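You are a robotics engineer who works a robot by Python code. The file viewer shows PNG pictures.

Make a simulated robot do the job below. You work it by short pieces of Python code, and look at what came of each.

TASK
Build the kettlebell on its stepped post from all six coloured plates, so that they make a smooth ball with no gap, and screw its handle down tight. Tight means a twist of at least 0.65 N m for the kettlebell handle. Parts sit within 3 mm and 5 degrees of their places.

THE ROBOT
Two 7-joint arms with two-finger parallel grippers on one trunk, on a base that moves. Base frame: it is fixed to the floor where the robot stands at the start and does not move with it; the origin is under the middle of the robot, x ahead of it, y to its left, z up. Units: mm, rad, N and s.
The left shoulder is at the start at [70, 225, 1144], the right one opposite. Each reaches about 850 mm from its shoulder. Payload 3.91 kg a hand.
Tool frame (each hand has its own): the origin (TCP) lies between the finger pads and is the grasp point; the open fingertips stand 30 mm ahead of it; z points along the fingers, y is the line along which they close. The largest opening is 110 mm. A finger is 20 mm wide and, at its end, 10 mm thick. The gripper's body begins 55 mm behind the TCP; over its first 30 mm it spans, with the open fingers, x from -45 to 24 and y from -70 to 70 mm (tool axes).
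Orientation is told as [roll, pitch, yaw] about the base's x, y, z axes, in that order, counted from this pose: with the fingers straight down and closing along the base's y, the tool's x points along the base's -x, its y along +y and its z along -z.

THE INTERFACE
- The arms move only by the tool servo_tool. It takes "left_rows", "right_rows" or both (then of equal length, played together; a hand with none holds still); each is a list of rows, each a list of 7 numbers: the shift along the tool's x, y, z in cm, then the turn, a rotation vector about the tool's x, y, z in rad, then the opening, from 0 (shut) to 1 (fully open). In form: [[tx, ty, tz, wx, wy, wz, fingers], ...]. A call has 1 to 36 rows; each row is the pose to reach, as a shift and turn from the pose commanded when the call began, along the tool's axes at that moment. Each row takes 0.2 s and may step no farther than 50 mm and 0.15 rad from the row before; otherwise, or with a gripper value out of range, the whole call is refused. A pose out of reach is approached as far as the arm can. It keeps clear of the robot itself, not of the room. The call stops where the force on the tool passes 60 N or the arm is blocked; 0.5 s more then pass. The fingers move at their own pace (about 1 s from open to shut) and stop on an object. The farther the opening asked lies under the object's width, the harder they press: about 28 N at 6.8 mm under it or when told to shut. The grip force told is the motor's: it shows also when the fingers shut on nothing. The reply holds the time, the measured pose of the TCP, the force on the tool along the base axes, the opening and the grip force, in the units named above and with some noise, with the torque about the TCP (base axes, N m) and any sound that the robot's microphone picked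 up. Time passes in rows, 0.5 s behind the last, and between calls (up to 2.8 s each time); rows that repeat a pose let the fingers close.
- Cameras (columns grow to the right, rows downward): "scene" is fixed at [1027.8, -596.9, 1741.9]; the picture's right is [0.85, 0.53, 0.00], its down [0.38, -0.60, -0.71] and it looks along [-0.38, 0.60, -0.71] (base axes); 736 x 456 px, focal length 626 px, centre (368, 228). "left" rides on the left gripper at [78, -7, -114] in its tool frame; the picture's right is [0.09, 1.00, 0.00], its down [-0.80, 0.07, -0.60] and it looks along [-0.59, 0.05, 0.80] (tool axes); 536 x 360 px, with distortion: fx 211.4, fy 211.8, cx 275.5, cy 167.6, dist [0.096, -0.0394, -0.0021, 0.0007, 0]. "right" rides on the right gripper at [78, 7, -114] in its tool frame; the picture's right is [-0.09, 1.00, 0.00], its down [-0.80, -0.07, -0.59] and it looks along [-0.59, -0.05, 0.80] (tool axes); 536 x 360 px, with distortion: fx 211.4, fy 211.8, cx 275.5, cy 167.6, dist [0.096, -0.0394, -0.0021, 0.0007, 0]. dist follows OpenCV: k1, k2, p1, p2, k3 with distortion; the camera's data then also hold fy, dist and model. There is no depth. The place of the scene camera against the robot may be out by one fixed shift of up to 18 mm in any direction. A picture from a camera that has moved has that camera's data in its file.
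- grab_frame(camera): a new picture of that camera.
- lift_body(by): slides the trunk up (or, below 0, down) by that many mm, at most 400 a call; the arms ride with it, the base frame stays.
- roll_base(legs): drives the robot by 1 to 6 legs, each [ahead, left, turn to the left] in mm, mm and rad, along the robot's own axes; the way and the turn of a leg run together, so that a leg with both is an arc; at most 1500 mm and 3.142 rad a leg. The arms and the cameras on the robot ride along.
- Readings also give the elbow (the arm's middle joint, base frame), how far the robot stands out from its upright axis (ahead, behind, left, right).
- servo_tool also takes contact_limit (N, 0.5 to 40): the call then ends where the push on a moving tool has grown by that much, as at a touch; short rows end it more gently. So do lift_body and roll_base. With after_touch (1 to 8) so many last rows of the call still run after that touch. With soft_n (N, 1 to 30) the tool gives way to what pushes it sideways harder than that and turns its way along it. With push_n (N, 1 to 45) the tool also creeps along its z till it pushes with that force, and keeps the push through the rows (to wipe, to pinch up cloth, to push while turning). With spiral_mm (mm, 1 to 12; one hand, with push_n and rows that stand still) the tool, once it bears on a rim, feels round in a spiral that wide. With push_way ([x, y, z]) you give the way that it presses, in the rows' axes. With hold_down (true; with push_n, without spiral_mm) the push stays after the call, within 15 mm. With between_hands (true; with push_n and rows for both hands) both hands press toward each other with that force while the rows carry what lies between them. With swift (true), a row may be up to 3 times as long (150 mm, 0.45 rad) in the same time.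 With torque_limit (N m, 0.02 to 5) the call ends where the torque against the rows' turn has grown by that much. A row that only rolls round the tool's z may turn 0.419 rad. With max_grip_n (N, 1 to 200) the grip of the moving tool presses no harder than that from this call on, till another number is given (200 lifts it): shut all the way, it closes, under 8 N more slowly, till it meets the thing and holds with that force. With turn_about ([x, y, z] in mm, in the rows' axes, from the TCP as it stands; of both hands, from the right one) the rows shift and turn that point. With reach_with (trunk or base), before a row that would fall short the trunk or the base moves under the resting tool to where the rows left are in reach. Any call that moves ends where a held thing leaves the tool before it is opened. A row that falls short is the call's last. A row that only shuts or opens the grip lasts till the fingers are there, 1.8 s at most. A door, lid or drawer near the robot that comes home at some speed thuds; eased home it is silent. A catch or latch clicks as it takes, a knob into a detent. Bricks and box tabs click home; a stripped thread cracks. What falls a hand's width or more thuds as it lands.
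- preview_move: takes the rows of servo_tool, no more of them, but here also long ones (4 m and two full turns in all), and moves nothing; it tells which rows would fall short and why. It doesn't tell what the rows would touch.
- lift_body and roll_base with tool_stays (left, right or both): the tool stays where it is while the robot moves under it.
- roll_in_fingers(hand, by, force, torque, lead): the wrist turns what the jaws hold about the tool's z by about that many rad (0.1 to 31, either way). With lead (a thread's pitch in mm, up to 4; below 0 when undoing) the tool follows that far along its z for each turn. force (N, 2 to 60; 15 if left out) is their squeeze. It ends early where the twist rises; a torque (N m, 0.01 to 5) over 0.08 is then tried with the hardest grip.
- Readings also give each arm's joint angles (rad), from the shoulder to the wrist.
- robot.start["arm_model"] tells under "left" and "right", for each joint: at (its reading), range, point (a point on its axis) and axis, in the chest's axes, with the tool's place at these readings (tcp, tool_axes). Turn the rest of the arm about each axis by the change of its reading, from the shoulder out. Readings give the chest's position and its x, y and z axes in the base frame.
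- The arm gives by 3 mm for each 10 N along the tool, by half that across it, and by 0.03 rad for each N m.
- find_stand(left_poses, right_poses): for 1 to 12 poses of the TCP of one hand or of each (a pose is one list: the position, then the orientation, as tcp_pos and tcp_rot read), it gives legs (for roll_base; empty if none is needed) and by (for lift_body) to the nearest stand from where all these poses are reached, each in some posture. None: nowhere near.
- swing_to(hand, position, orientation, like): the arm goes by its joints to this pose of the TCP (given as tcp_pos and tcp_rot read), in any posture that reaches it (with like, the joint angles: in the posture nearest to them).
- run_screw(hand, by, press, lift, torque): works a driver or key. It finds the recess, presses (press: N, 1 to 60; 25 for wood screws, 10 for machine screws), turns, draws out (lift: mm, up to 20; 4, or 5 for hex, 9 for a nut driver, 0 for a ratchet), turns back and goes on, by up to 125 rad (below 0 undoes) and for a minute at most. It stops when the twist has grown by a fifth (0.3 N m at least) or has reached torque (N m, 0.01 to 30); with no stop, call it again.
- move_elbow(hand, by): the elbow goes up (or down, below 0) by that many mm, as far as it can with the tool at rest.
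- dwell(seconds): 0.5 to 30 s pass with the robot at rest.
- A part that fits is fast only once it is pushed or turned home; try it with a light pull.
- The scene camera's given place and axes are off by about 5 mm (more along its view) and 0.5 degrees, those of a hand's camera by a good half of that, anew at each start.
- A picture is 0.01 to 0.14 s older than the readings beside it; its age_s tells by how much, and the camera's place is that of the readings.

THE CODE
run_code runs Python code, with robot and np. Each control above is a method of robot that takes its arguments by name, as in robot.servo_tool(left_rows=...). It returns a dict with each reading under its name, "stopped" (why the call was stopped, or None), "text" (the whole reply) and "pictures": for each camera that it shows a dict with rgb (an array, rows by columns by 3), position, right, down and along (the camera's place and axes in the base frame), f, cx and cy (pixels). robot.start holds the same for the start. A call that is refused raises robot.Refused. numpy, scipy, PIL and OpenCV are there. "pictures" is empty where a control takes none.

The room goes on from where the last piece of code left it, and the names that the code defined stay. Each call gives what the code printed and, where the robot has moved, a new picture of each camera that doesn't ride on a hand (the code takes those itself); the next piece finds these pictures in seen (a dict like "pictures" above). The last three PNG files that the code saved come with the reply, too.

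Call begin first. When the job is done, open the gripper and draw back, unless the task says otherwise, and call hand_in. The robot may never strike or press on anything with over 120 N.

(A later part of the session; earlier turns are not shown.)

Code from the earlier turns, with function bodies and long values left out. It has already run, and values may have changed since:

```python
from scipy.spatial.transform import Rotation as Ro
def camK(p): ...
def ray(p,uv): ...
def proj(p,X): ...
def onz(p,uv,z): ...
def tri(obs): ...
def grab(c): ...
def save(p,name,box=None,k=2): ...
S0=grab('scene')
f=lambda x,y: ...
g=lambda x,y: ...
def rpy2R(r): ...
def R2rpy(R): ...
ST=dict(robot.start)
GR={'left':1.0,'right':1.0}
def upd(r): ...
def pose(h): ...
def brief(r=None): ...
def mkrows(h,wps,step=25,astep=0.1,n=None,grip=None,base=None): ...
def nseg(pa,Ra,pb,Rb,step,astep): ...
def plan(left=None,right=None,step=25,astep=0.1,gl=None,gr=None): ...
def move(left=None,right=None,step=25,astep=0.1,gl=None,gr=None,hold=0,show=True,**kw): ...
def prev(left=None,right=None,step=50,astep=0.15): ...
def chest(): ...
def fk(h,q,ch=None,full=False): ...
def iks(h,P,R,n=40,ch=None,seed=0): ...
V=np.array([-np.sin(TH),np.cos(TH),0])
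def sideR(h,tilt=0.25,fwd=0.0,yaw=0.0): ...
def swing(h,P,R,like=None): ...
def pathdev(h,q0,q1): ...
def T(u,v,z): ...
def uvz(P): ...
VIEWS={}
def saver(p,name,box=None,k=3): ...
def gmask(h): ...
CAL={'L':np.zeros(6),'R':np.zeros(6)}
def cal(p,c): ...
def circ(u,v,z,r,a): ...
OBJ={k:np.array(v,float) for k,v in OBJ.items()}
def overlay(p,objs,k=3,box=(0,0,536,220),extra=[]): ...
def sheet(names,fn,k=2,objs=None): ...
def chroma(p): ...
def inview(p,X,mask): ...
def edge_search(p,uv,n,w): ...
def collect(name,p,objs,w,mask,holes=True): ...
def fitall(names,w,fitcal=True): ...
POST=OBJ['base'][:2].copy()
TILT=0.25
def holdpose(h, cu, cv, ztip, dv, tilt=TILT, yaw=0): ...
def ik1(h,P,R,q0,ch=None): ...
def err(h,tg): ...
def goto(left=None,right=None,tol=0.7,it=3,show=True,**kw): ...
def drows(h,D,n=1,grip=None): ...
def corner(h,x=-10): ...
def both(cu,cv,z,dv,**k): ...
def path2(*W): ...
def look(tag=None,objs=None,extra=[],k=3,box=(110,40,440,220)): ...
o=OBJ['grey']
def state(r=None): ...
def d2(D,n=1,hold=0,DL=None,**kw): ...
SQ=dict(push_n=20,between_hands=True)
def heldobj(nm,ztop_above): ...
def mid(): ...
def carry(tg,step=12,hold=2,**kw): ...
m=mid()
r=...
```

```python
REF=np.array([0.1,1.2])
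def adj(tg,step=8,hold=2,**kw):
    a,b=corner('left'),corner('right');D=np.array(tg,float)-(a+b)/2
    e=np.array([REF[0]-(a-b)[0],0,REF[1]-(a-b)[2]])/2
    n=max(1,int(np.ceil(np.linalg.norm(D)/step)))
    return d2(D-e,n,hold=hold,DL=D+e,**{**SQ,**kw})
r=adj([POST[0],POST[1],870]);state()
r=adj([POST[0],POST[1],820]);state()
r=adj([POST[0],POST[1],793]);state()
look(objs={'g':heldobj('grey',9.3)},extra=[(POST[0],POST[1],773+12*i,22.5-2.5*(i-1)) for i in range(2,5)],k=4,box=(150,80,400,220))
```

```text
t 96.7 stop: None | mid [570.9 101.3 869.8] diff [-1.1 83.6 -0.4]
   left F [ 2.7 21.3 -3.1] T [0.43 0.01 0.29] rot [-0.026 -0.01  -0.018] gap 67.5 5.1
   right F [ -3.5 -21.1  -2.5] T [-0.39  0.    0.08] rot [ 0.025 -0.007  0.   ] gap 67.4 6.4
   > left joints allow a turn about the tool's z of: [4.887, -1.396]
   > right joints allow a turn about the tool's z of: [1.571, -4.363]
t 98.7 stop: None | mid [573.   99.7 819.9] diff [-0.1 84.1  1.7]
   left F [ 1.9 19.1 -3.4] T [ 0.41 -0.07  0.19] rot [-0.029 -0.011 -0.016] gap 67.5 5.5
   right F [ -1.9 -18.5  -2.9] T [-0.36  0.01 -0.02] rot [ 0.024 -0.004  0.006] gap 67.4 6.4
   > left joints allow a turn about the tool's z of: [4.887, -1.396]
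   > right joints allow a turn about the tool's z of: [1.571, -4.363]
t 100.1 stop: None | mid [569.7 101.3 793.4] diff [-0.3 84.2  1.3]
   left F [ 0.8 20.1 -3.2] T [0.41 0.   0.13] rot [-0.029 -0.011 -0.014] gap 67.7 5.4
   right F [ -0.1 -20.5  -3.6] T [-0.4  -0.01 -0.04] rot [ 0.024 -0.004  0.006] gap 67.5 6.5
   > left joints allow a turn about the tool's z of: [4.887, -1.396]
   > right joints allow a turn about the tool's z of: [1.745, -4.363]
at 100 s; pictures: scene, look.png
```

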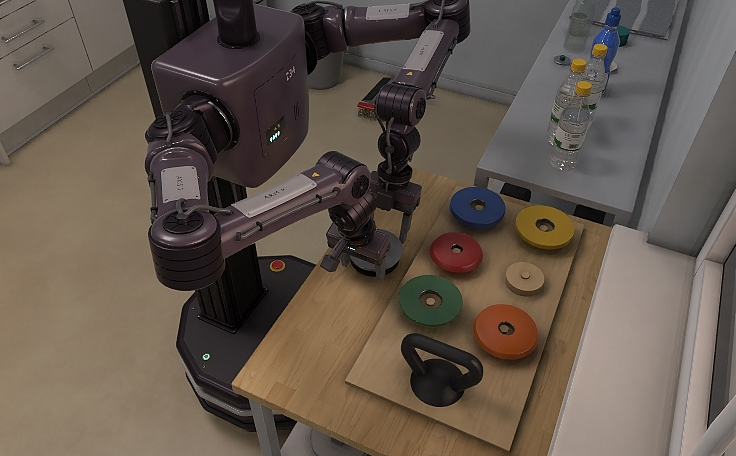

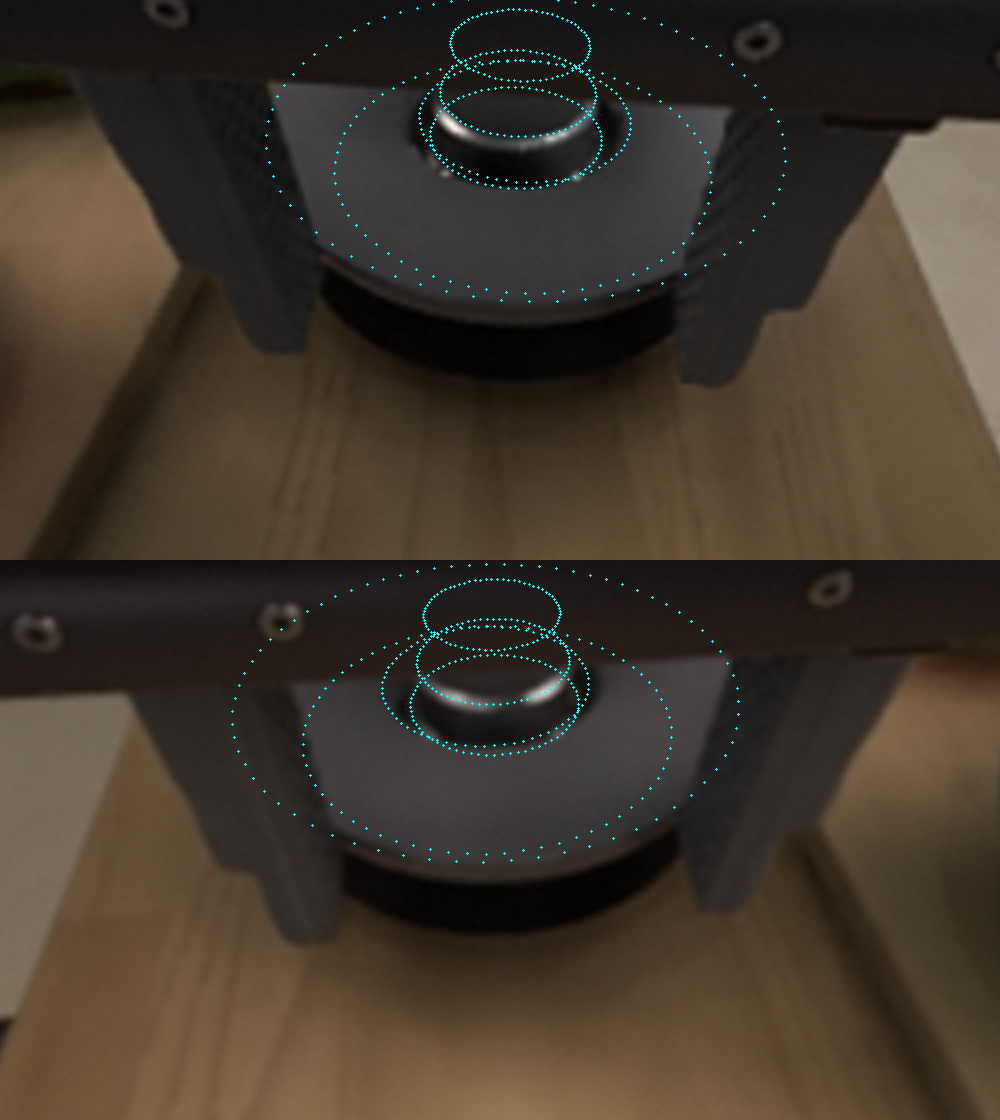

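```python
def net(): return uvz(np.array(ST['left_force'])+np.array(ST['right_force']))
def line(): 
    a,b=corner('left'),corner('right')
    print('mid',((a+b)/2).round(1),'diff',(a-b).round(1),'net',net().round(1),'Fz',ST['left_force'][2],ST['right_force'][2],'sq',uvz(ST['left_force'])[1].round(1),ST['stopped'] or '',[l for l in ST['text'].split('\n') if 'sound' in l or 'hear' in l])
def lower(zend,step=2.5,fmax=3):
    for i in range(20):
        r=d2([0,0,-step],2,hold=2,**SQ);line()
        if r['stopped'] or net()[2]>fmax or mid()[2]<zend: break
r=d2([0.5,0,0],1,hold=2,**SQ);line()
lower(774)
look(objs={},k=4,box=(150,80,400,220))
```

```text
mid [571.  100.4 793.4] diff [-0.8 84.6  1.9] net [ 1.   0.2 -5.5] Fz -3.0 -2.5 sq 19.7  []
mid [571.  101.4 789.9] diff [-0.6 84.9  1.4] net [-0.3 -0.6 -6.6] Fz -3.2 -3.4 sq 20.4  []
mid [571.3 100.6 789.2] diff [-0.5 83.3  1.3] net [-0.3 -0.2 -6.4] Fz -3.6 -2.8 sq 20.1  []
mid [572.  101.2 785.3] diff [ 0.2 83.9  4. ] net [ 0.5 -0.5 -7.7] Fz -3.3 -4.4 sq 19.0  []
mid [572.3 100.4 783.7] diff [-0.2 82.1  3.3] net [-1.1 -0.3 -6.7] Fz -3.8 -2.9 sq 19.4  []
mid [571.4 100.7 781.8] diff [-0.3 85.5  1.8] net [-1.   0.3 -5.5] Fz -2.9 -2.6 sq 18.8  []
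mid [570.9 100.9 778.2] diff [-0.6 82.2  2.2] net [-0.8  0.4 -5. ] Fz -2.4 -2.6 sq 21.2  []
mid [570.9 100.4 776. ] diff [ 0.1 85.   1.4] net [ 0.8 -0.2 -4.1] Fz -2.5 -1.6 sq 20.8  []
mid [570.9  99.9 775.8] diff [ 0.1 83.7  1.6] net [-2.9 -1.6  3.3] Fz 0.0 3.3 sq 18.2  []
at 109 s; pictures: scene, look.png
```

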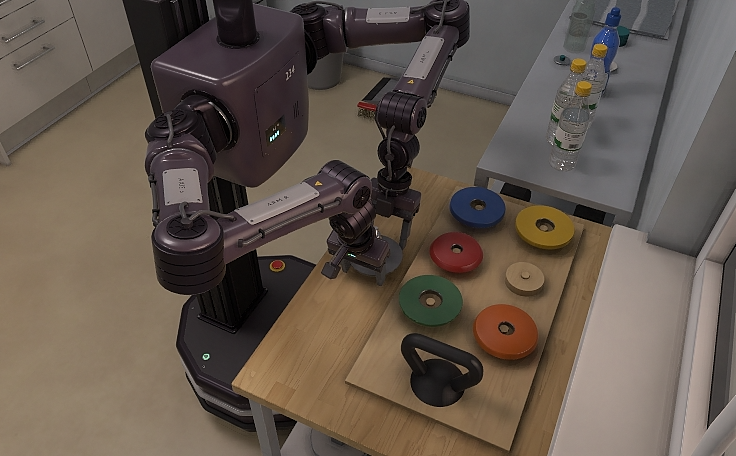

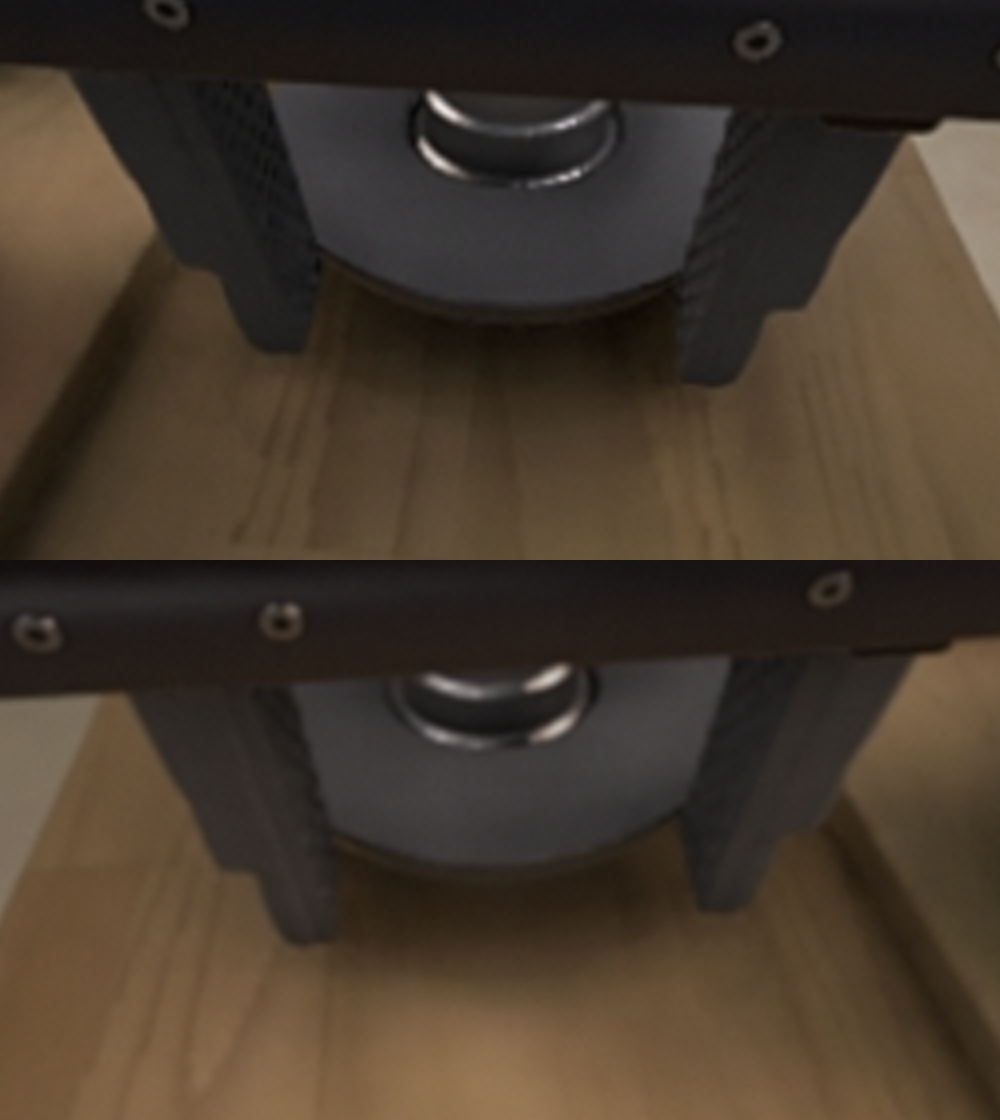

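```python
def release(up=95,out=14):
    r=d2([0,-out,0],5,hold=1,DL=[0,out,0]);line()
    m=mid();r=d2([0,0,up],int(up/20)+1);line()
release(100)
rp=lambda x,y:(536-x/3-.5,220-y/3-.5)
C_=lambda n:cal(VIEWS[n],CAL[n[0]])
for a,b in [((520,612),(1330,90)),((868,570),(1570,90))]:
    print(a,b,[ (uvz(X).round(),e) for X,e in [tri([(C_('R5'),rp(*a)),(C_('L8'),rp(*b))])]])
for a,b in [((520,612),(1570,90)),((868,570),(1330,90))]:
    print(a,b,[ (uvz(X).round(),e) for X,e in [tri([(C_('R5'),rp(*a)),(C_('L8'),rp(*b))])]])
save(grab('scene'),'s.png',(330,170,610,430),4)
```

```text
mid [571.9 100.6 776.5] diff [-1.6 86.9  0.4] net [ 0.1  1.  -0.5] Fz -0.3 -0.2 sq -0.1 stopped in row 5 (right hand): the held thing left the tool; the commanded pose is now the measured one []
mid [574.3 100.9 875.6] diff [-2.9 83.2  1.9] net [-0.7 -0.7 -0.4] Fz -1.5 1.1 sq -0.4  []
(520, 612) (1330, 90) [(array([778., -87., 860.]), [45.9, 45.9])]
(868, 570) (1570, 90) [(array([ 799., -134.,  881.]), [47.2, 47.2])]
(520, 612) (1570, 90) [(array([ 741., -115.,  862.]), [1.3, 1.3])]
(868, 570) (1330, 90) [(array([ 855., -113.,  861.]), [1.3, 1.3])]
at 113 s; pictures: scene, s.png
```

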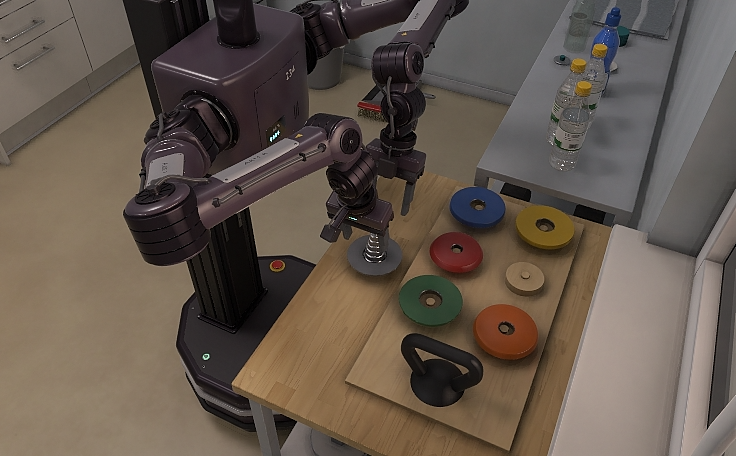

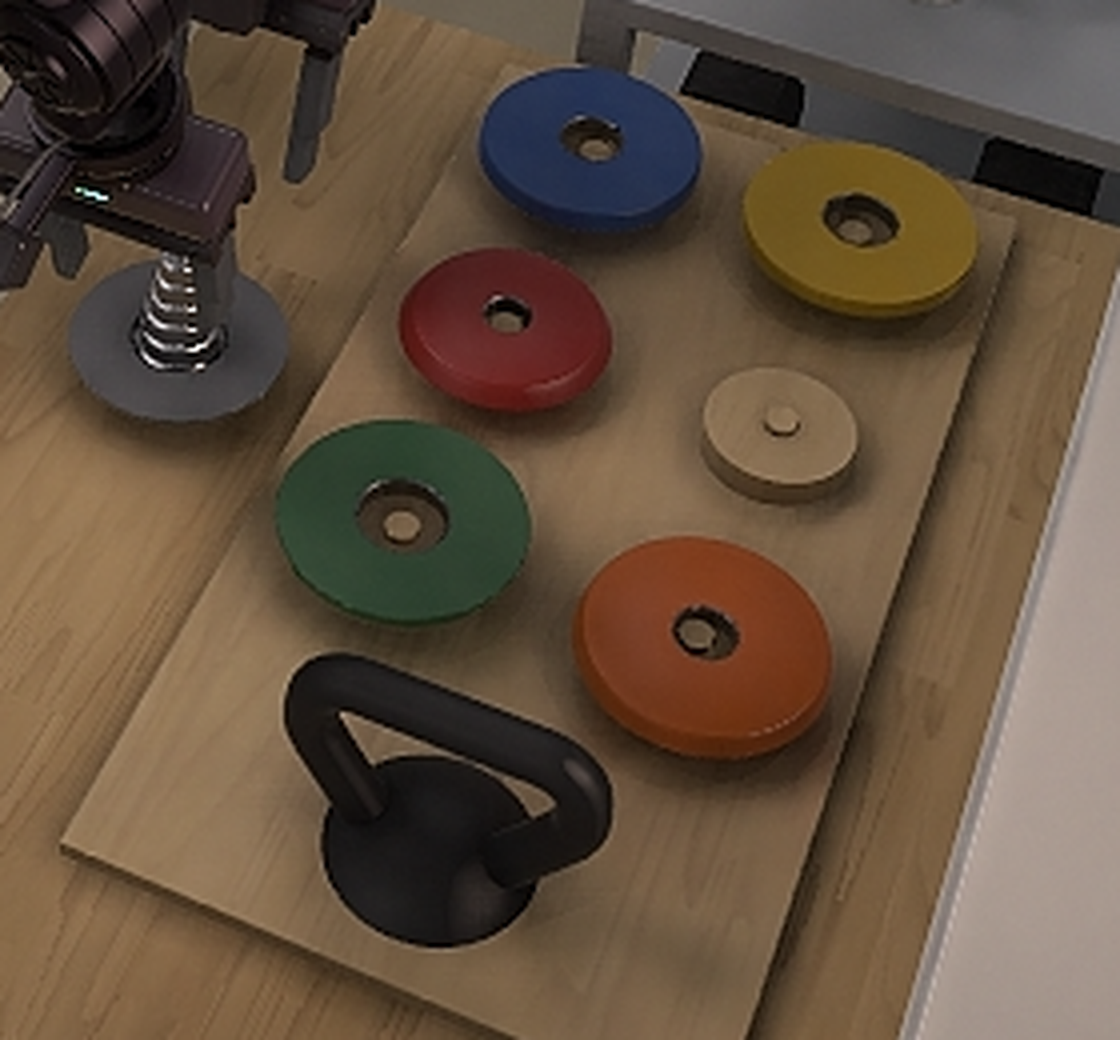

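```python
r=d2([0,-20,0],2,DL=[0,20,0],hold=2)
def stackobj(nm):
    i=ORDER.index(nm);o=OBJ[nm].copy();o[:2]=POST;o[2]=773.2+12*i;o[3]=o[2]+12;o[4]=RR[i];o[5]=RR[i+1];return o
ORDER=['grey','green','yellow','blue','orange','red']
RR=[np.sqrt(61.5**2-(-34.5+12*i)**2) for i in range(7)]
look(objs={'g':stackobj('grey')},k=4,box=(150,30,400,170))
TILT=0.17
def holdpose(h,cu,cv,ztip,dv,tilt=None,yaw=0):
    s=1 if h=='left' else -1
    R=sideR(h,TILT if tilt is None else tilt,0,yaw)
    Vy=Ro.from_rotvec([0,0,yaw]).apply(V)
    return T(cu,cv,ztip)+s*dv*Vy-R@np.array([-10,0,30.]),R
o=OBJ['green']
prev(**both(o[0],o[1],792.5,42))
r=goto(**both(o[0],o[1],880,58),tol=1.5,it=1)
```

```text
every row is in reach
stopped None {'left': [array([-0.1,  1.2,  0.2]), array([-0.001,  0.002, -0.   ])], 'right': [array([-0.7, -1.4,  1.4]), array([ 0.002, -0.004,  0.   ])]}
   left F [-0.2  0.  -0.2] q [1.995, 0.016, -1.895, 1.236, -1.23, 0.555, 1.279]
   right F [-0.2  1.1 -0.3] q [2.166, 0.71, -2.131, 1.607, -1.267, 0.543, 0.878]
at 117 s; pictures: scene, look.png
```

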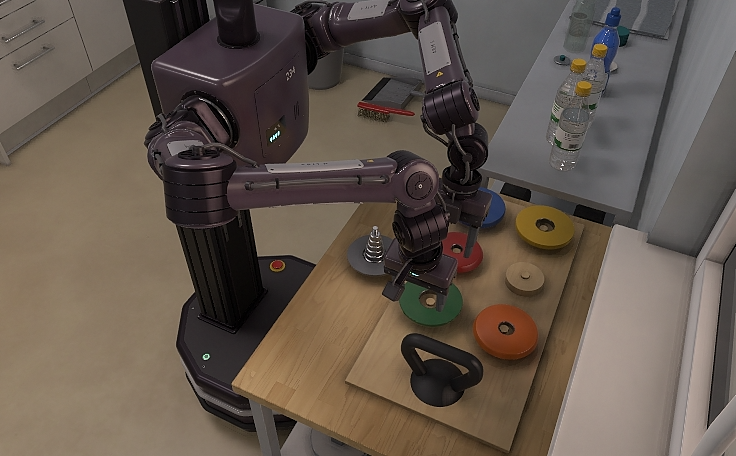

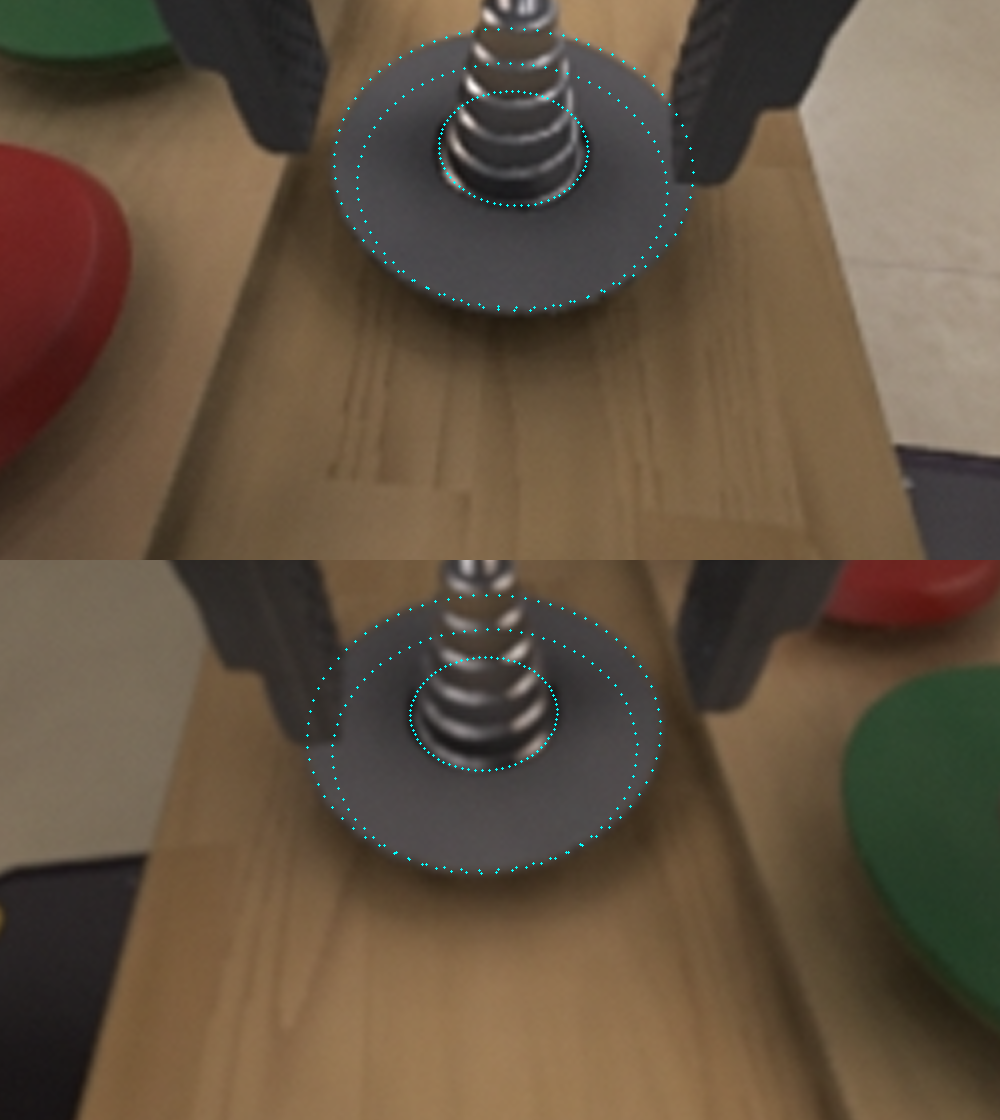

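```python
def avg(n=3):
    A=[];B=[]
    for i in range(n):
        upd(robot.dwell(seconds=0.5));A.append(corner('left'));B.append(corner('right'))
    return np.mean(A,0),np.mean(B,0)
def setcorners(a,b,n=3,**kw):
    A,B=avg(n)
    return d2(np.array(b)-B,2,hold=1,DL=np.array(a)-A,**kw)
def grasp(nm,zt,dv_in,dv_out):
    global REF,ZOFF,COFF
    o=OBJ[nm]
    r=move(**both(o[0],o[1],815,dv_out),step=8,contact_limit=5,show=False);line()
    if r['stopped']: return False
    setcorners([o[0],o[1]+dv_out,812],[o[0],o[1]-dv_out,812])
    r=d2([0,0,zt+2-812],6,contact_limit=5);line()
    if r['stopped']: return False
    setcorners([o[0],o[1]+dv_in,zt],[o[0],o[1]-dv_in,zt]);line()
    r=d2([0,0,0],10,**SQ)
    a,b=avg();state()
    REF=(a-b)[[0,2]];ZOFF=801.6-(a+b)[2]/2
    print('REF',REF,'ZOFF',ZOFF,'mid',(a+b)/2)
    return not r['stopped']
if grasp('green',793.5,52,58):
    r=d2([0,0,15],5,hold=4,**SQ);line()
look(objs={'g':heldobj('green',ZOFF)},k=4,box=(150,80,400,220))
```

```text
mid [724.7  30.1 815.5] diff [ -3.1 117.3   0.5] net [ 0.2 -1.1 -0.8] Fz -0.2 -0.6 sq -1.1  []
mid [723.5  29.2 794. ] diff [  4.1 113.9  -0.8] net [0.6 0.3 0.6] Fz 0.1 0.5 sq 0.3  []
mid [723.7  30.7 792.4] diff [ -1.6 105.6   0.1] net [0.9 1.1 0.2] Fz -0.1 0.3 sq 0.4  []
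t 129.9 stop: None | mid [723.2  30.6 792.6] diff [-0.7 96.3  0.3]
   left F [-0.3 19.   1. ] T [ 0.41 -0.01  0.01] rot [-0.024  0.002 -0.008] gap 67.1 3.4
   right F [ -0.8 -20.8   0.3] T [-0.45  0.04  0.12] rot [0.023 0.001 0.006] gap 67.3 4.1
REF [-0.665  0.286] ZOFF 8.968835741578573 mid [723.2    30.578 792.631]
mid [724.   31.6 804.6] diff [-0.5 94.9  1.4] net [ 0.6  0.5 -8.2] Fz -4.0 -4.2 sq 20.1  []
at 132 s; pictures: scene, look.png
```

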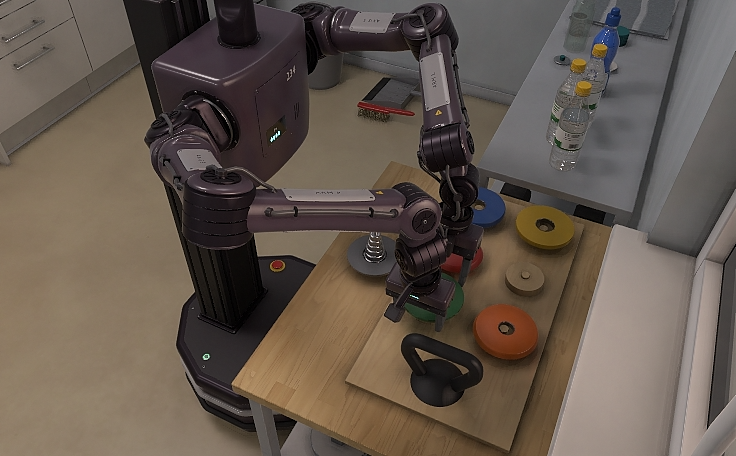

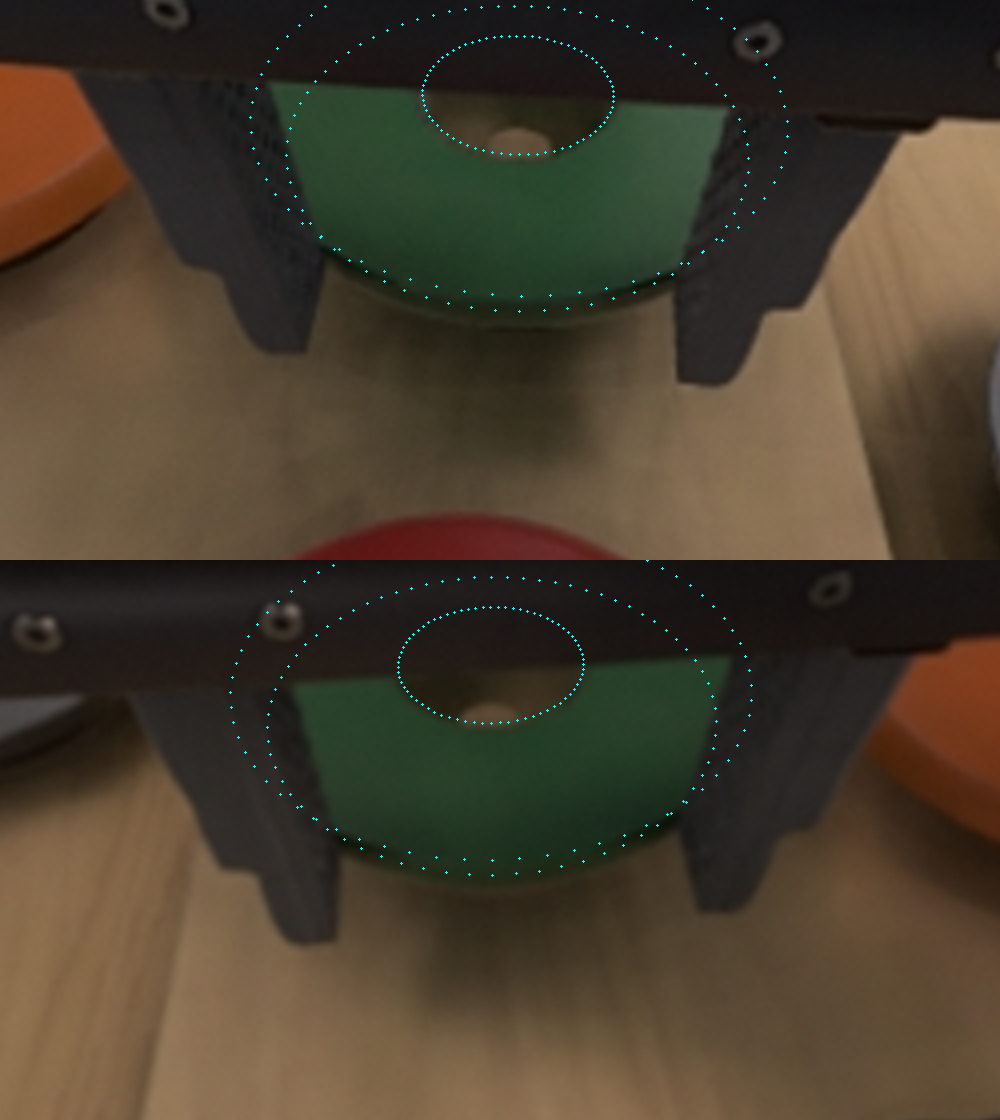

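```python
def adj(tg,step=8,hold=2,n=3,**kw):
    a,b=avg(n);D=np.array(tg,float)-(a+b)/2
    e=np.array([REF[0]-(a-b)[0],0,REF[1]-(a-b)[2]])/2
    k=max(1,int(np.ceil(np.linalg.norm(D)/step)))
    r=d2(D-e,k,hold=hold,DL=D+e,**{**SQ,**kw});line();return r
def zseat(nm): return 773.2+12*(ORDER.index(nm)+1)-ZOFF
def over(nm):
    m=mid()
    r=carry([m[0],m[1],885]);line()
    if r['stopped']: return False
    r=carry([POST[0],POST[1],885]);line()
    if r['stopped']: return False
    r=adj([POST[0],POST[1],876]);return not r['stopped']
if over('green'):
    r=adj([POST[0],POST[1],zseat('green')+30])
    r=adj([POST[0],POST[1],zseat('green')+16])
    a,b=avg();print((a+b)/2,a-b,zseat('green'))
look(objs={},k=4,box=(150,80,400,220))
```

```text
mid [724.3  31.5 885.8] diff [ 1.4 95.3 -0.2] net [ 1.5  0.  -7.3] Fz -3.9 -3.4 sq 20.4  []
mid [570.5 101.3 882.8] diff [-0.9 95.4 -5.1] net [ 0.1 -0.4 -3.4] Fz 0.5 -3.9 sq 19.7  []
mid [571.8  99.8 877.6] diff [-0.5 93.9  0.1] net [ 0.7 -0.7 -8.8] Fz -4.9 -3.9 sq 19.7  []
mid [571.9 101.2 817.1] diff [-0.  95.5  1.5] net [-0.3  0.3 -7.9] Fz -3.2 -4.7 sq 20.1  []
mid [571.2 100.9 805. ] diff [ 0.4 93.8  3.1] net [ 0.6 -0.3 -6.6] Fz -3.2 -3.4 sq 21.3  []
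[571.247 100.876 804.996] [ 0.541 93.908  3.158] 788.2311642584215
at 148 s; pictures: scene, look.png
```

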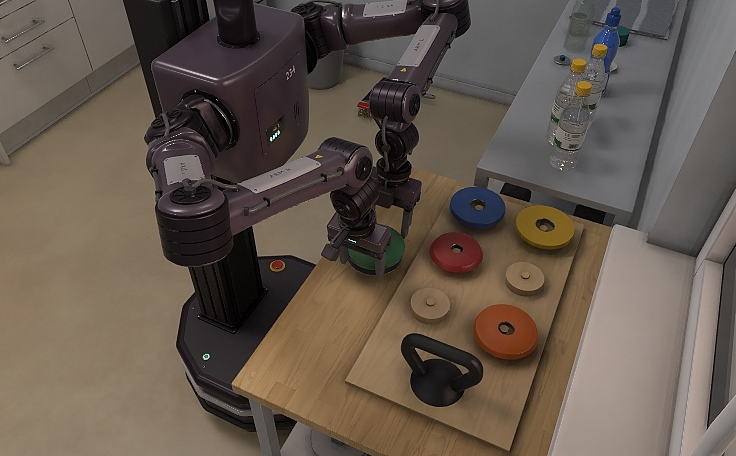

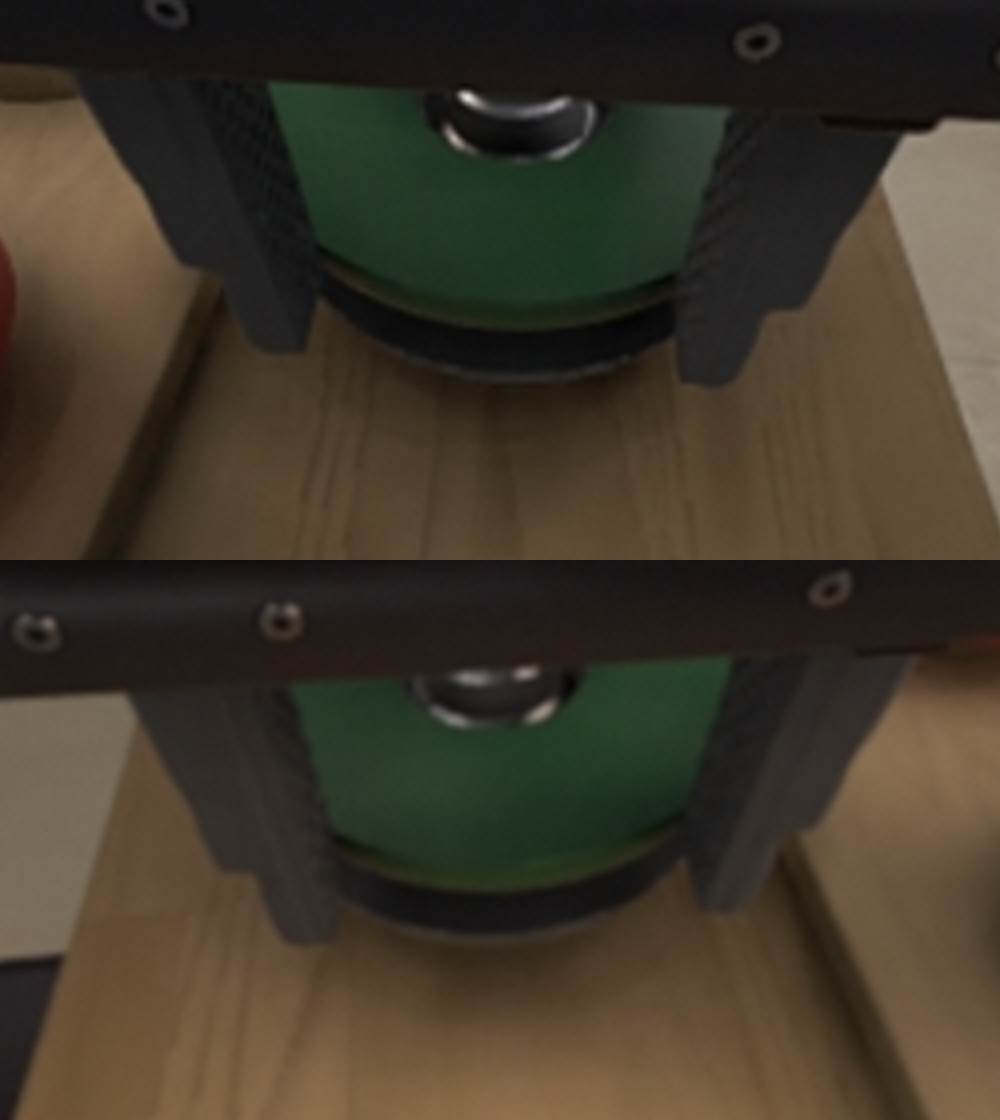

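```python
USE_NOM=True
def drows(h,D,n=1,grip=None):
    R=sideR(h,TILT) if USE_NOM else pose(h)[1];gq=GR[h] if grip is None else grip
    return [[float(x) for x in R.T@np.array(D,float)*(j/n)/10]+[0,0,0,gq] for j in range(1,n+1)]
def release(ztop=885,dv=62):
    for i in range(4):
        a,b=corner('left'),corner('right');need=dv-(a-b)[1]/2
        if need<2.5: break
        r=d2([0,-need,0],6,hold=1,DL=[0,need,0]);line()
    up=ztop-mid()[2]
    r=d2([0,0,up],int(up/15)+1,hold=1);line()
r=d2([0,0,0.7],1,hold=1,DL=[0,0,-0.7],**SQ);line()
lower(zseat('green')-2,fmax=1)
look(objs={},k=4,box=(150,80,400,220))
```

```text
mid [571.1 101.1 804.7] diff [ 0.3 93.9  2.8] net [ 2.  -1.1 -6.9] Fz -3.3 -3.6 sq 18.9  []
mid [570.6 100.6 801.9] diff [ 0.3 94.7 -2. ] net [-1.8 -0.1 -8.4] Fz -4.2 -4.2 sq 19.8  []
mid [570.7  99.8 799.8] diff [-0.9 93.5 -0.2] net [-0.1  0.8 -8.4] Fz -4.6 -3.8 sq 19.8  []
mid [571.6 100.6 797.6] diff [ 0.5 95.5  1. ] net [ 0.4 -1.2 -8.6] Fz -4.5 -4.1 sq 19.3  []
mid [570.5 100.9 794.1] diff [-0.9 93.7 -1.9] net [ 1.3  1.8 -8.6] Fz -4.5 -4.1 sq 21.2  []
mid [570.7 100.8 791.9] diff [-0.6 94.2 -2.3] net [ -0.9  -0.1 -10. ] Fz -5.8 -4.2 sq 19.7  []
mid [572.  100.9 789.3] diff [-0.3 93.7 -1.6] net [ 1.2 -0.1 -7.1] Fz -3.7 -3.4 sq 20.1  []
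mid [570.9 100.8 788.9] diff [ 1.1 93.7 -1.1] net [-1.8 -0.5 -0.9] Fz -0.1 -0.8 sq 20.9  []
mid [570.9 100.9 788.8] diff [ 1.  93.7 -1.1] net [-1.2  1.2 11.8] Fz 6.6 5.2 sq 22.0  []
at 156 s; pictures: scene, look.png
```

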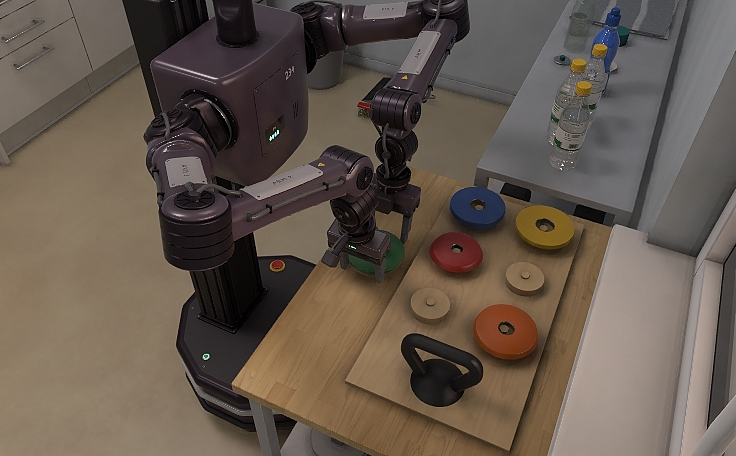

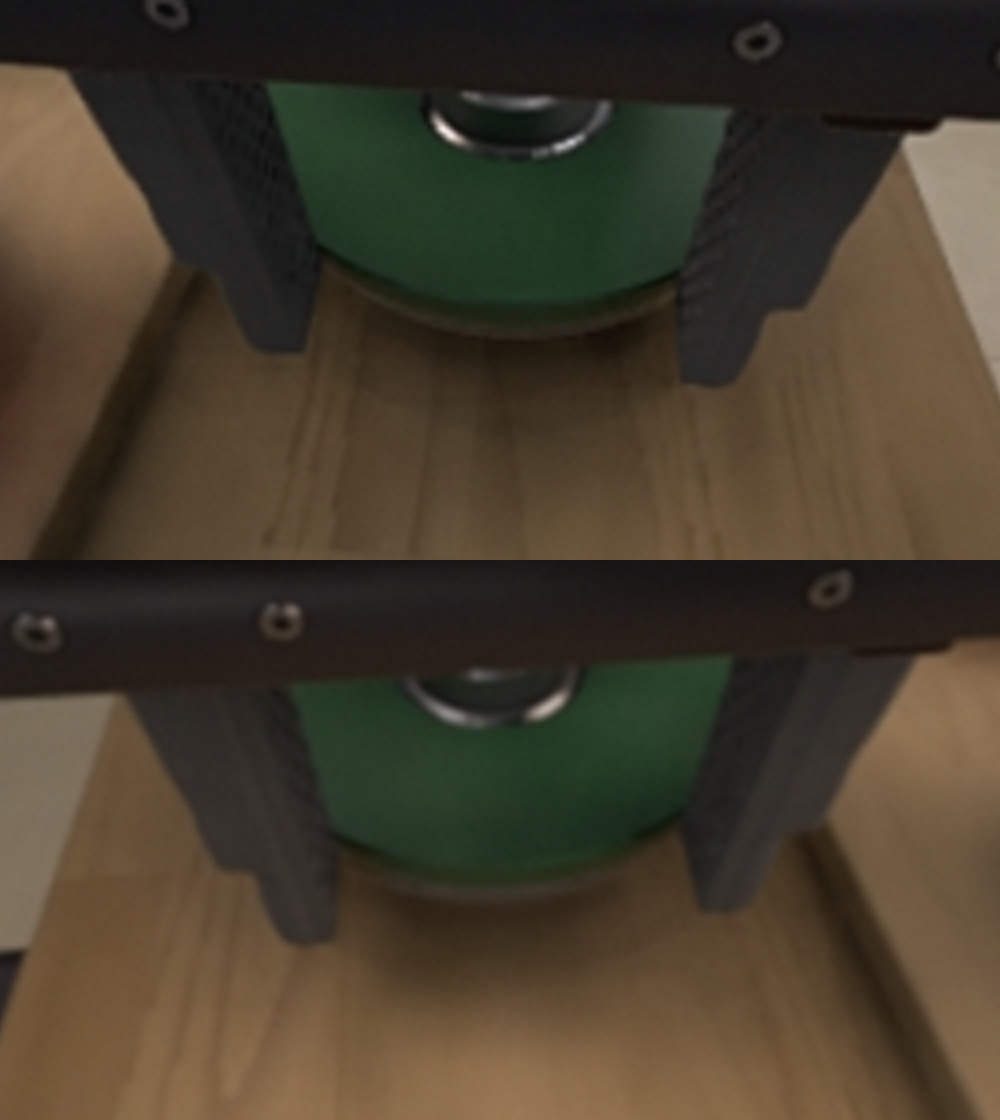

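```python
release()
look(objs={'g':stackobj('green')},k=4,box=(150,30,400,170))
p=C_('L8')
a=ray(p,rp(82,100))[1];b=ray(p,rp(277,100))[1];c0=p['position']
print(uvz(c0),uvz(a),uvz(b))
print([ (uvz(X).round(),e) for X,e in [tri([(p,rp(180,128)),(S0,(564,163))])]])
print('edge of grey table',[ (uvz(X).round(),e) for X,e in [tri([(p,rp(218,207)),(S0,(477,167))])]])
r=move(right=(T(700,130,960),sideR('right',0.6,0.25)),left=holdpose('left',560,200,900,70),hold=2,show=False)
VIEWS['R6']=grab('right');saver(VIEWS['R6'],'b.png',(0,0,536,220),3)
```

```text
mid [571.7 100.8 787.9] diff [ 0.1 96.2  0. ] net [-0.6 -1.4  0.4] Fz 0.2 0.2 sq 0.3 stopped in row 5 (right hand): the held thing left the tool; the commanded pose is now the measured one []
mid [571.2 100.1 788.4] diff [ -3.1 123.2  -0.6] net [ 1.  -0.2  0.5] Fz 0.9 -0.4 sq -0.2  []
mid [571.8 101.3 883.9] diff [  0.1 122.5   1.7] net [-0.2 -0.3  1.5] Fz 1.1 0.4 sq 0.4  []
[493.963 362.72  830.067] [ 0.841  0.539 -0.042] [ 0.914  0.404 -0.035]
[(array([867., 560., 794.]), [8.0, 8.0])]
edge of grey table [(array([684., 455., 791.]), [5.8, 5.8])]
at 164 s; pictures: scene, look.png, b.png
```

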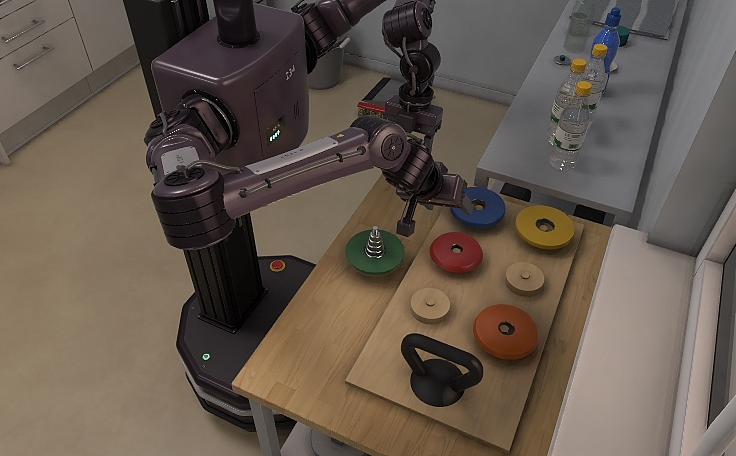

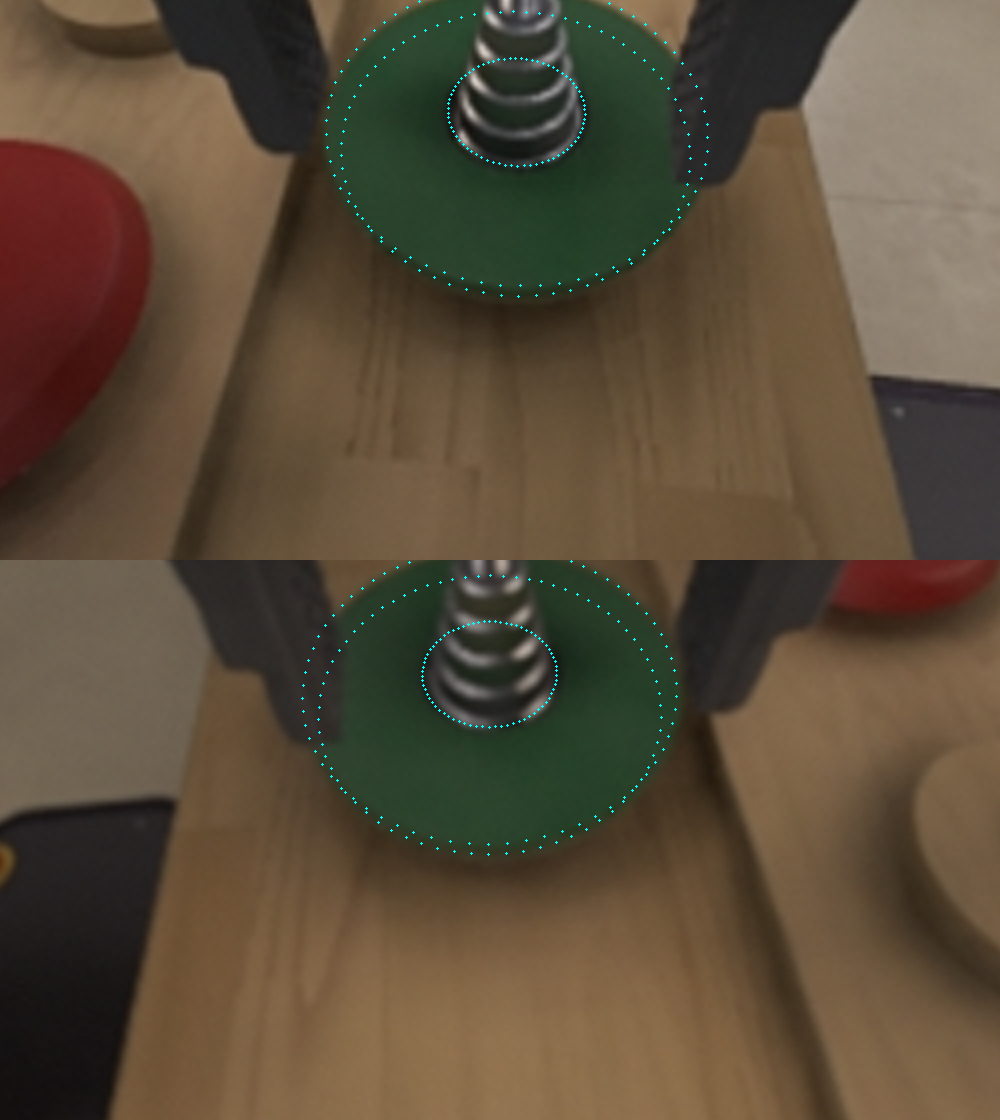

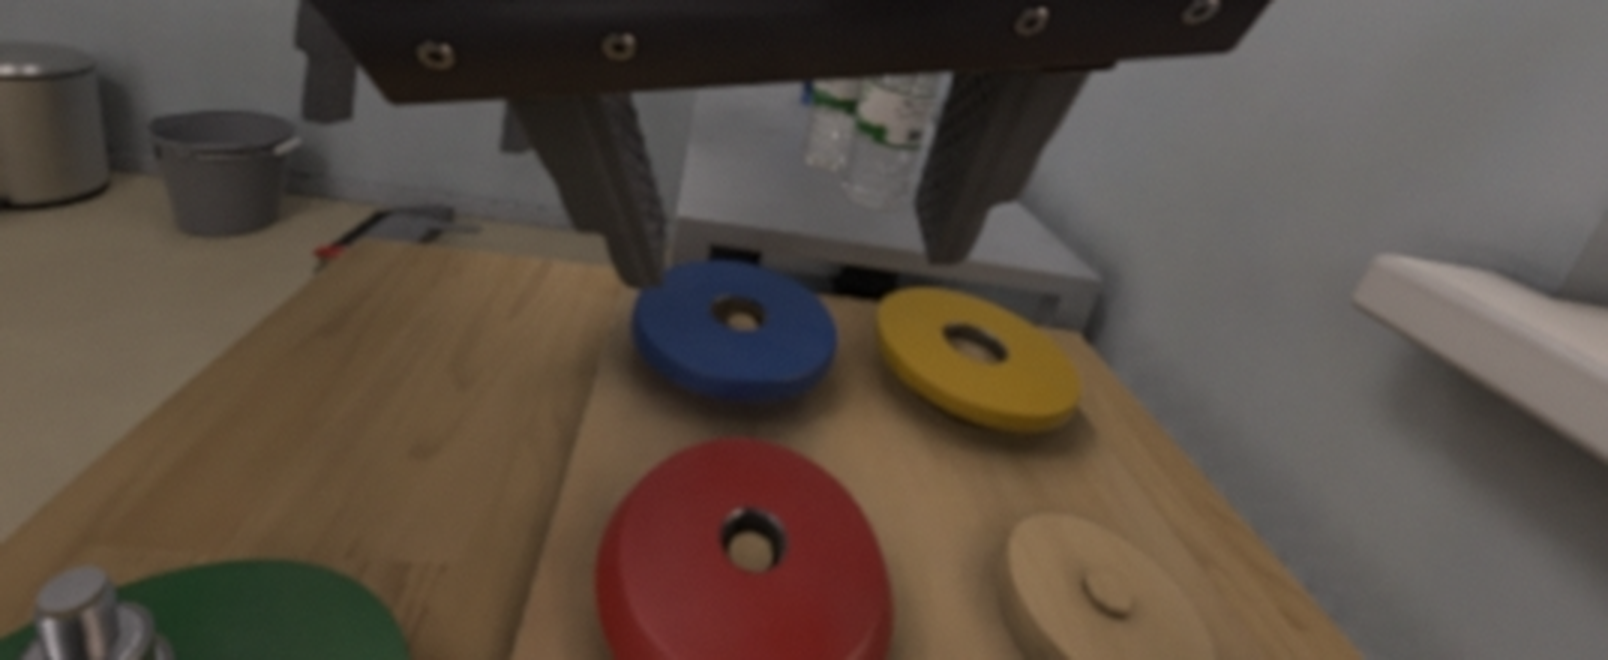

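```python
print([ (uvz(X).round(),e) for X,e in [tri([(C_('L8'),rp(180,110)),(C_('R6'),rp(878,178))])]])
TL={'left':0.06,'right':0.17}
def holdpose(h,cu,cv,ztip,dv,tilt=None,yaw=0):
    s=1 if h=='left' else -1
    R=sideR(h,TL[h] if tilt is None else tilt,0,yaw)
    Vy=Ro.from_rotvec([0,0,yaw]).apply(V)
    return T(cu,cv,ztip)+s*dv*Vy-R@np.array([-10,0,30.]),R
def drows(h,D,n=1,grip=None):
    R=sideR(h,TL[h]) if USE_NOM else pose(h)[1];gq=GR[h] if grip is None else grip
    return [[float(x) for x in R.T@np.array(D,float)*(j/n)/10]+[0,0,0,gq] for j in range(1,n+1)]
def state(r=None):
    r=r or ST
    a,b=corner('left'),corner('right')
    print('t',r['time'],'stop:',r['stopped'],'| mid',((a+b)/2).round(1),'diff',(a-b).round(1))
    for h in ['left','right']:
        print('  ',h,'F',uvz(r[h+'_force']).round(1),'T',uvz(r[h+'_wrist_torque']).round(2),'rot',uvz(err(h,([0,0,0],sideR(h,TL[h])))[1]).round(3),'gap',r[h+'_finger_gap'],r[h+'_gripper_force'])
r=goto(**both(700,190,900,65),tol=2,it=1)
r=upd(robot.roll_base(legs=[[0,125,0]]));print(r['stopped'],uvz(r['chest position']),r['robot x, y, heading']);line()
o=OBJ['yellow']
prev(**path2(both(o[0],o[1],880,57),both(o[0],o[1],790,45)))
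look(objs={k:OBJ[k] for k in ['yellow','blue']},k=2,box=(0,0,536,220))
```

```text
[(array([858., 562., 812.]), [3.4, 3.4])]
stopped None {'left': [array([ 0.2,  0.5, -1.8]), array([-0.003, -0.001, -0.009])], 'right': [array([-1. , -0.3,  0.1]), array([0.001, 0.003, 0.002])]}
   left F [-0.6  0.6 -0.9] q [2.199, 0.408, -2.047, 1.637, -1.269, 0.572, 1.194]
   right F [ 0.2 -0.3 -0.4] q [2.145, 0.424, -1.981, 1.644, -1.192, 0.557, 1.262]
None [ 199.056  293.426 1073.1  ] [158.2, 311.8, 0.118]
mid [699.8 315.6 900.6] diff [ -1.2 130.4  -0.1] net [-0.1  0.3 -0.5] Fz -0.9 0.4 sq 0.2  []
left hand would fall short: row 4, 5, 6 (row 4: joint 3 at its end (1 is at the shoulder); short by 12.0 mm and 0.0 rad; another posture of the arm reaches the last pose; with reach_with the robot looks for a place from which the rows are in reach)
at 169 s; pictures: scene, look.png
```

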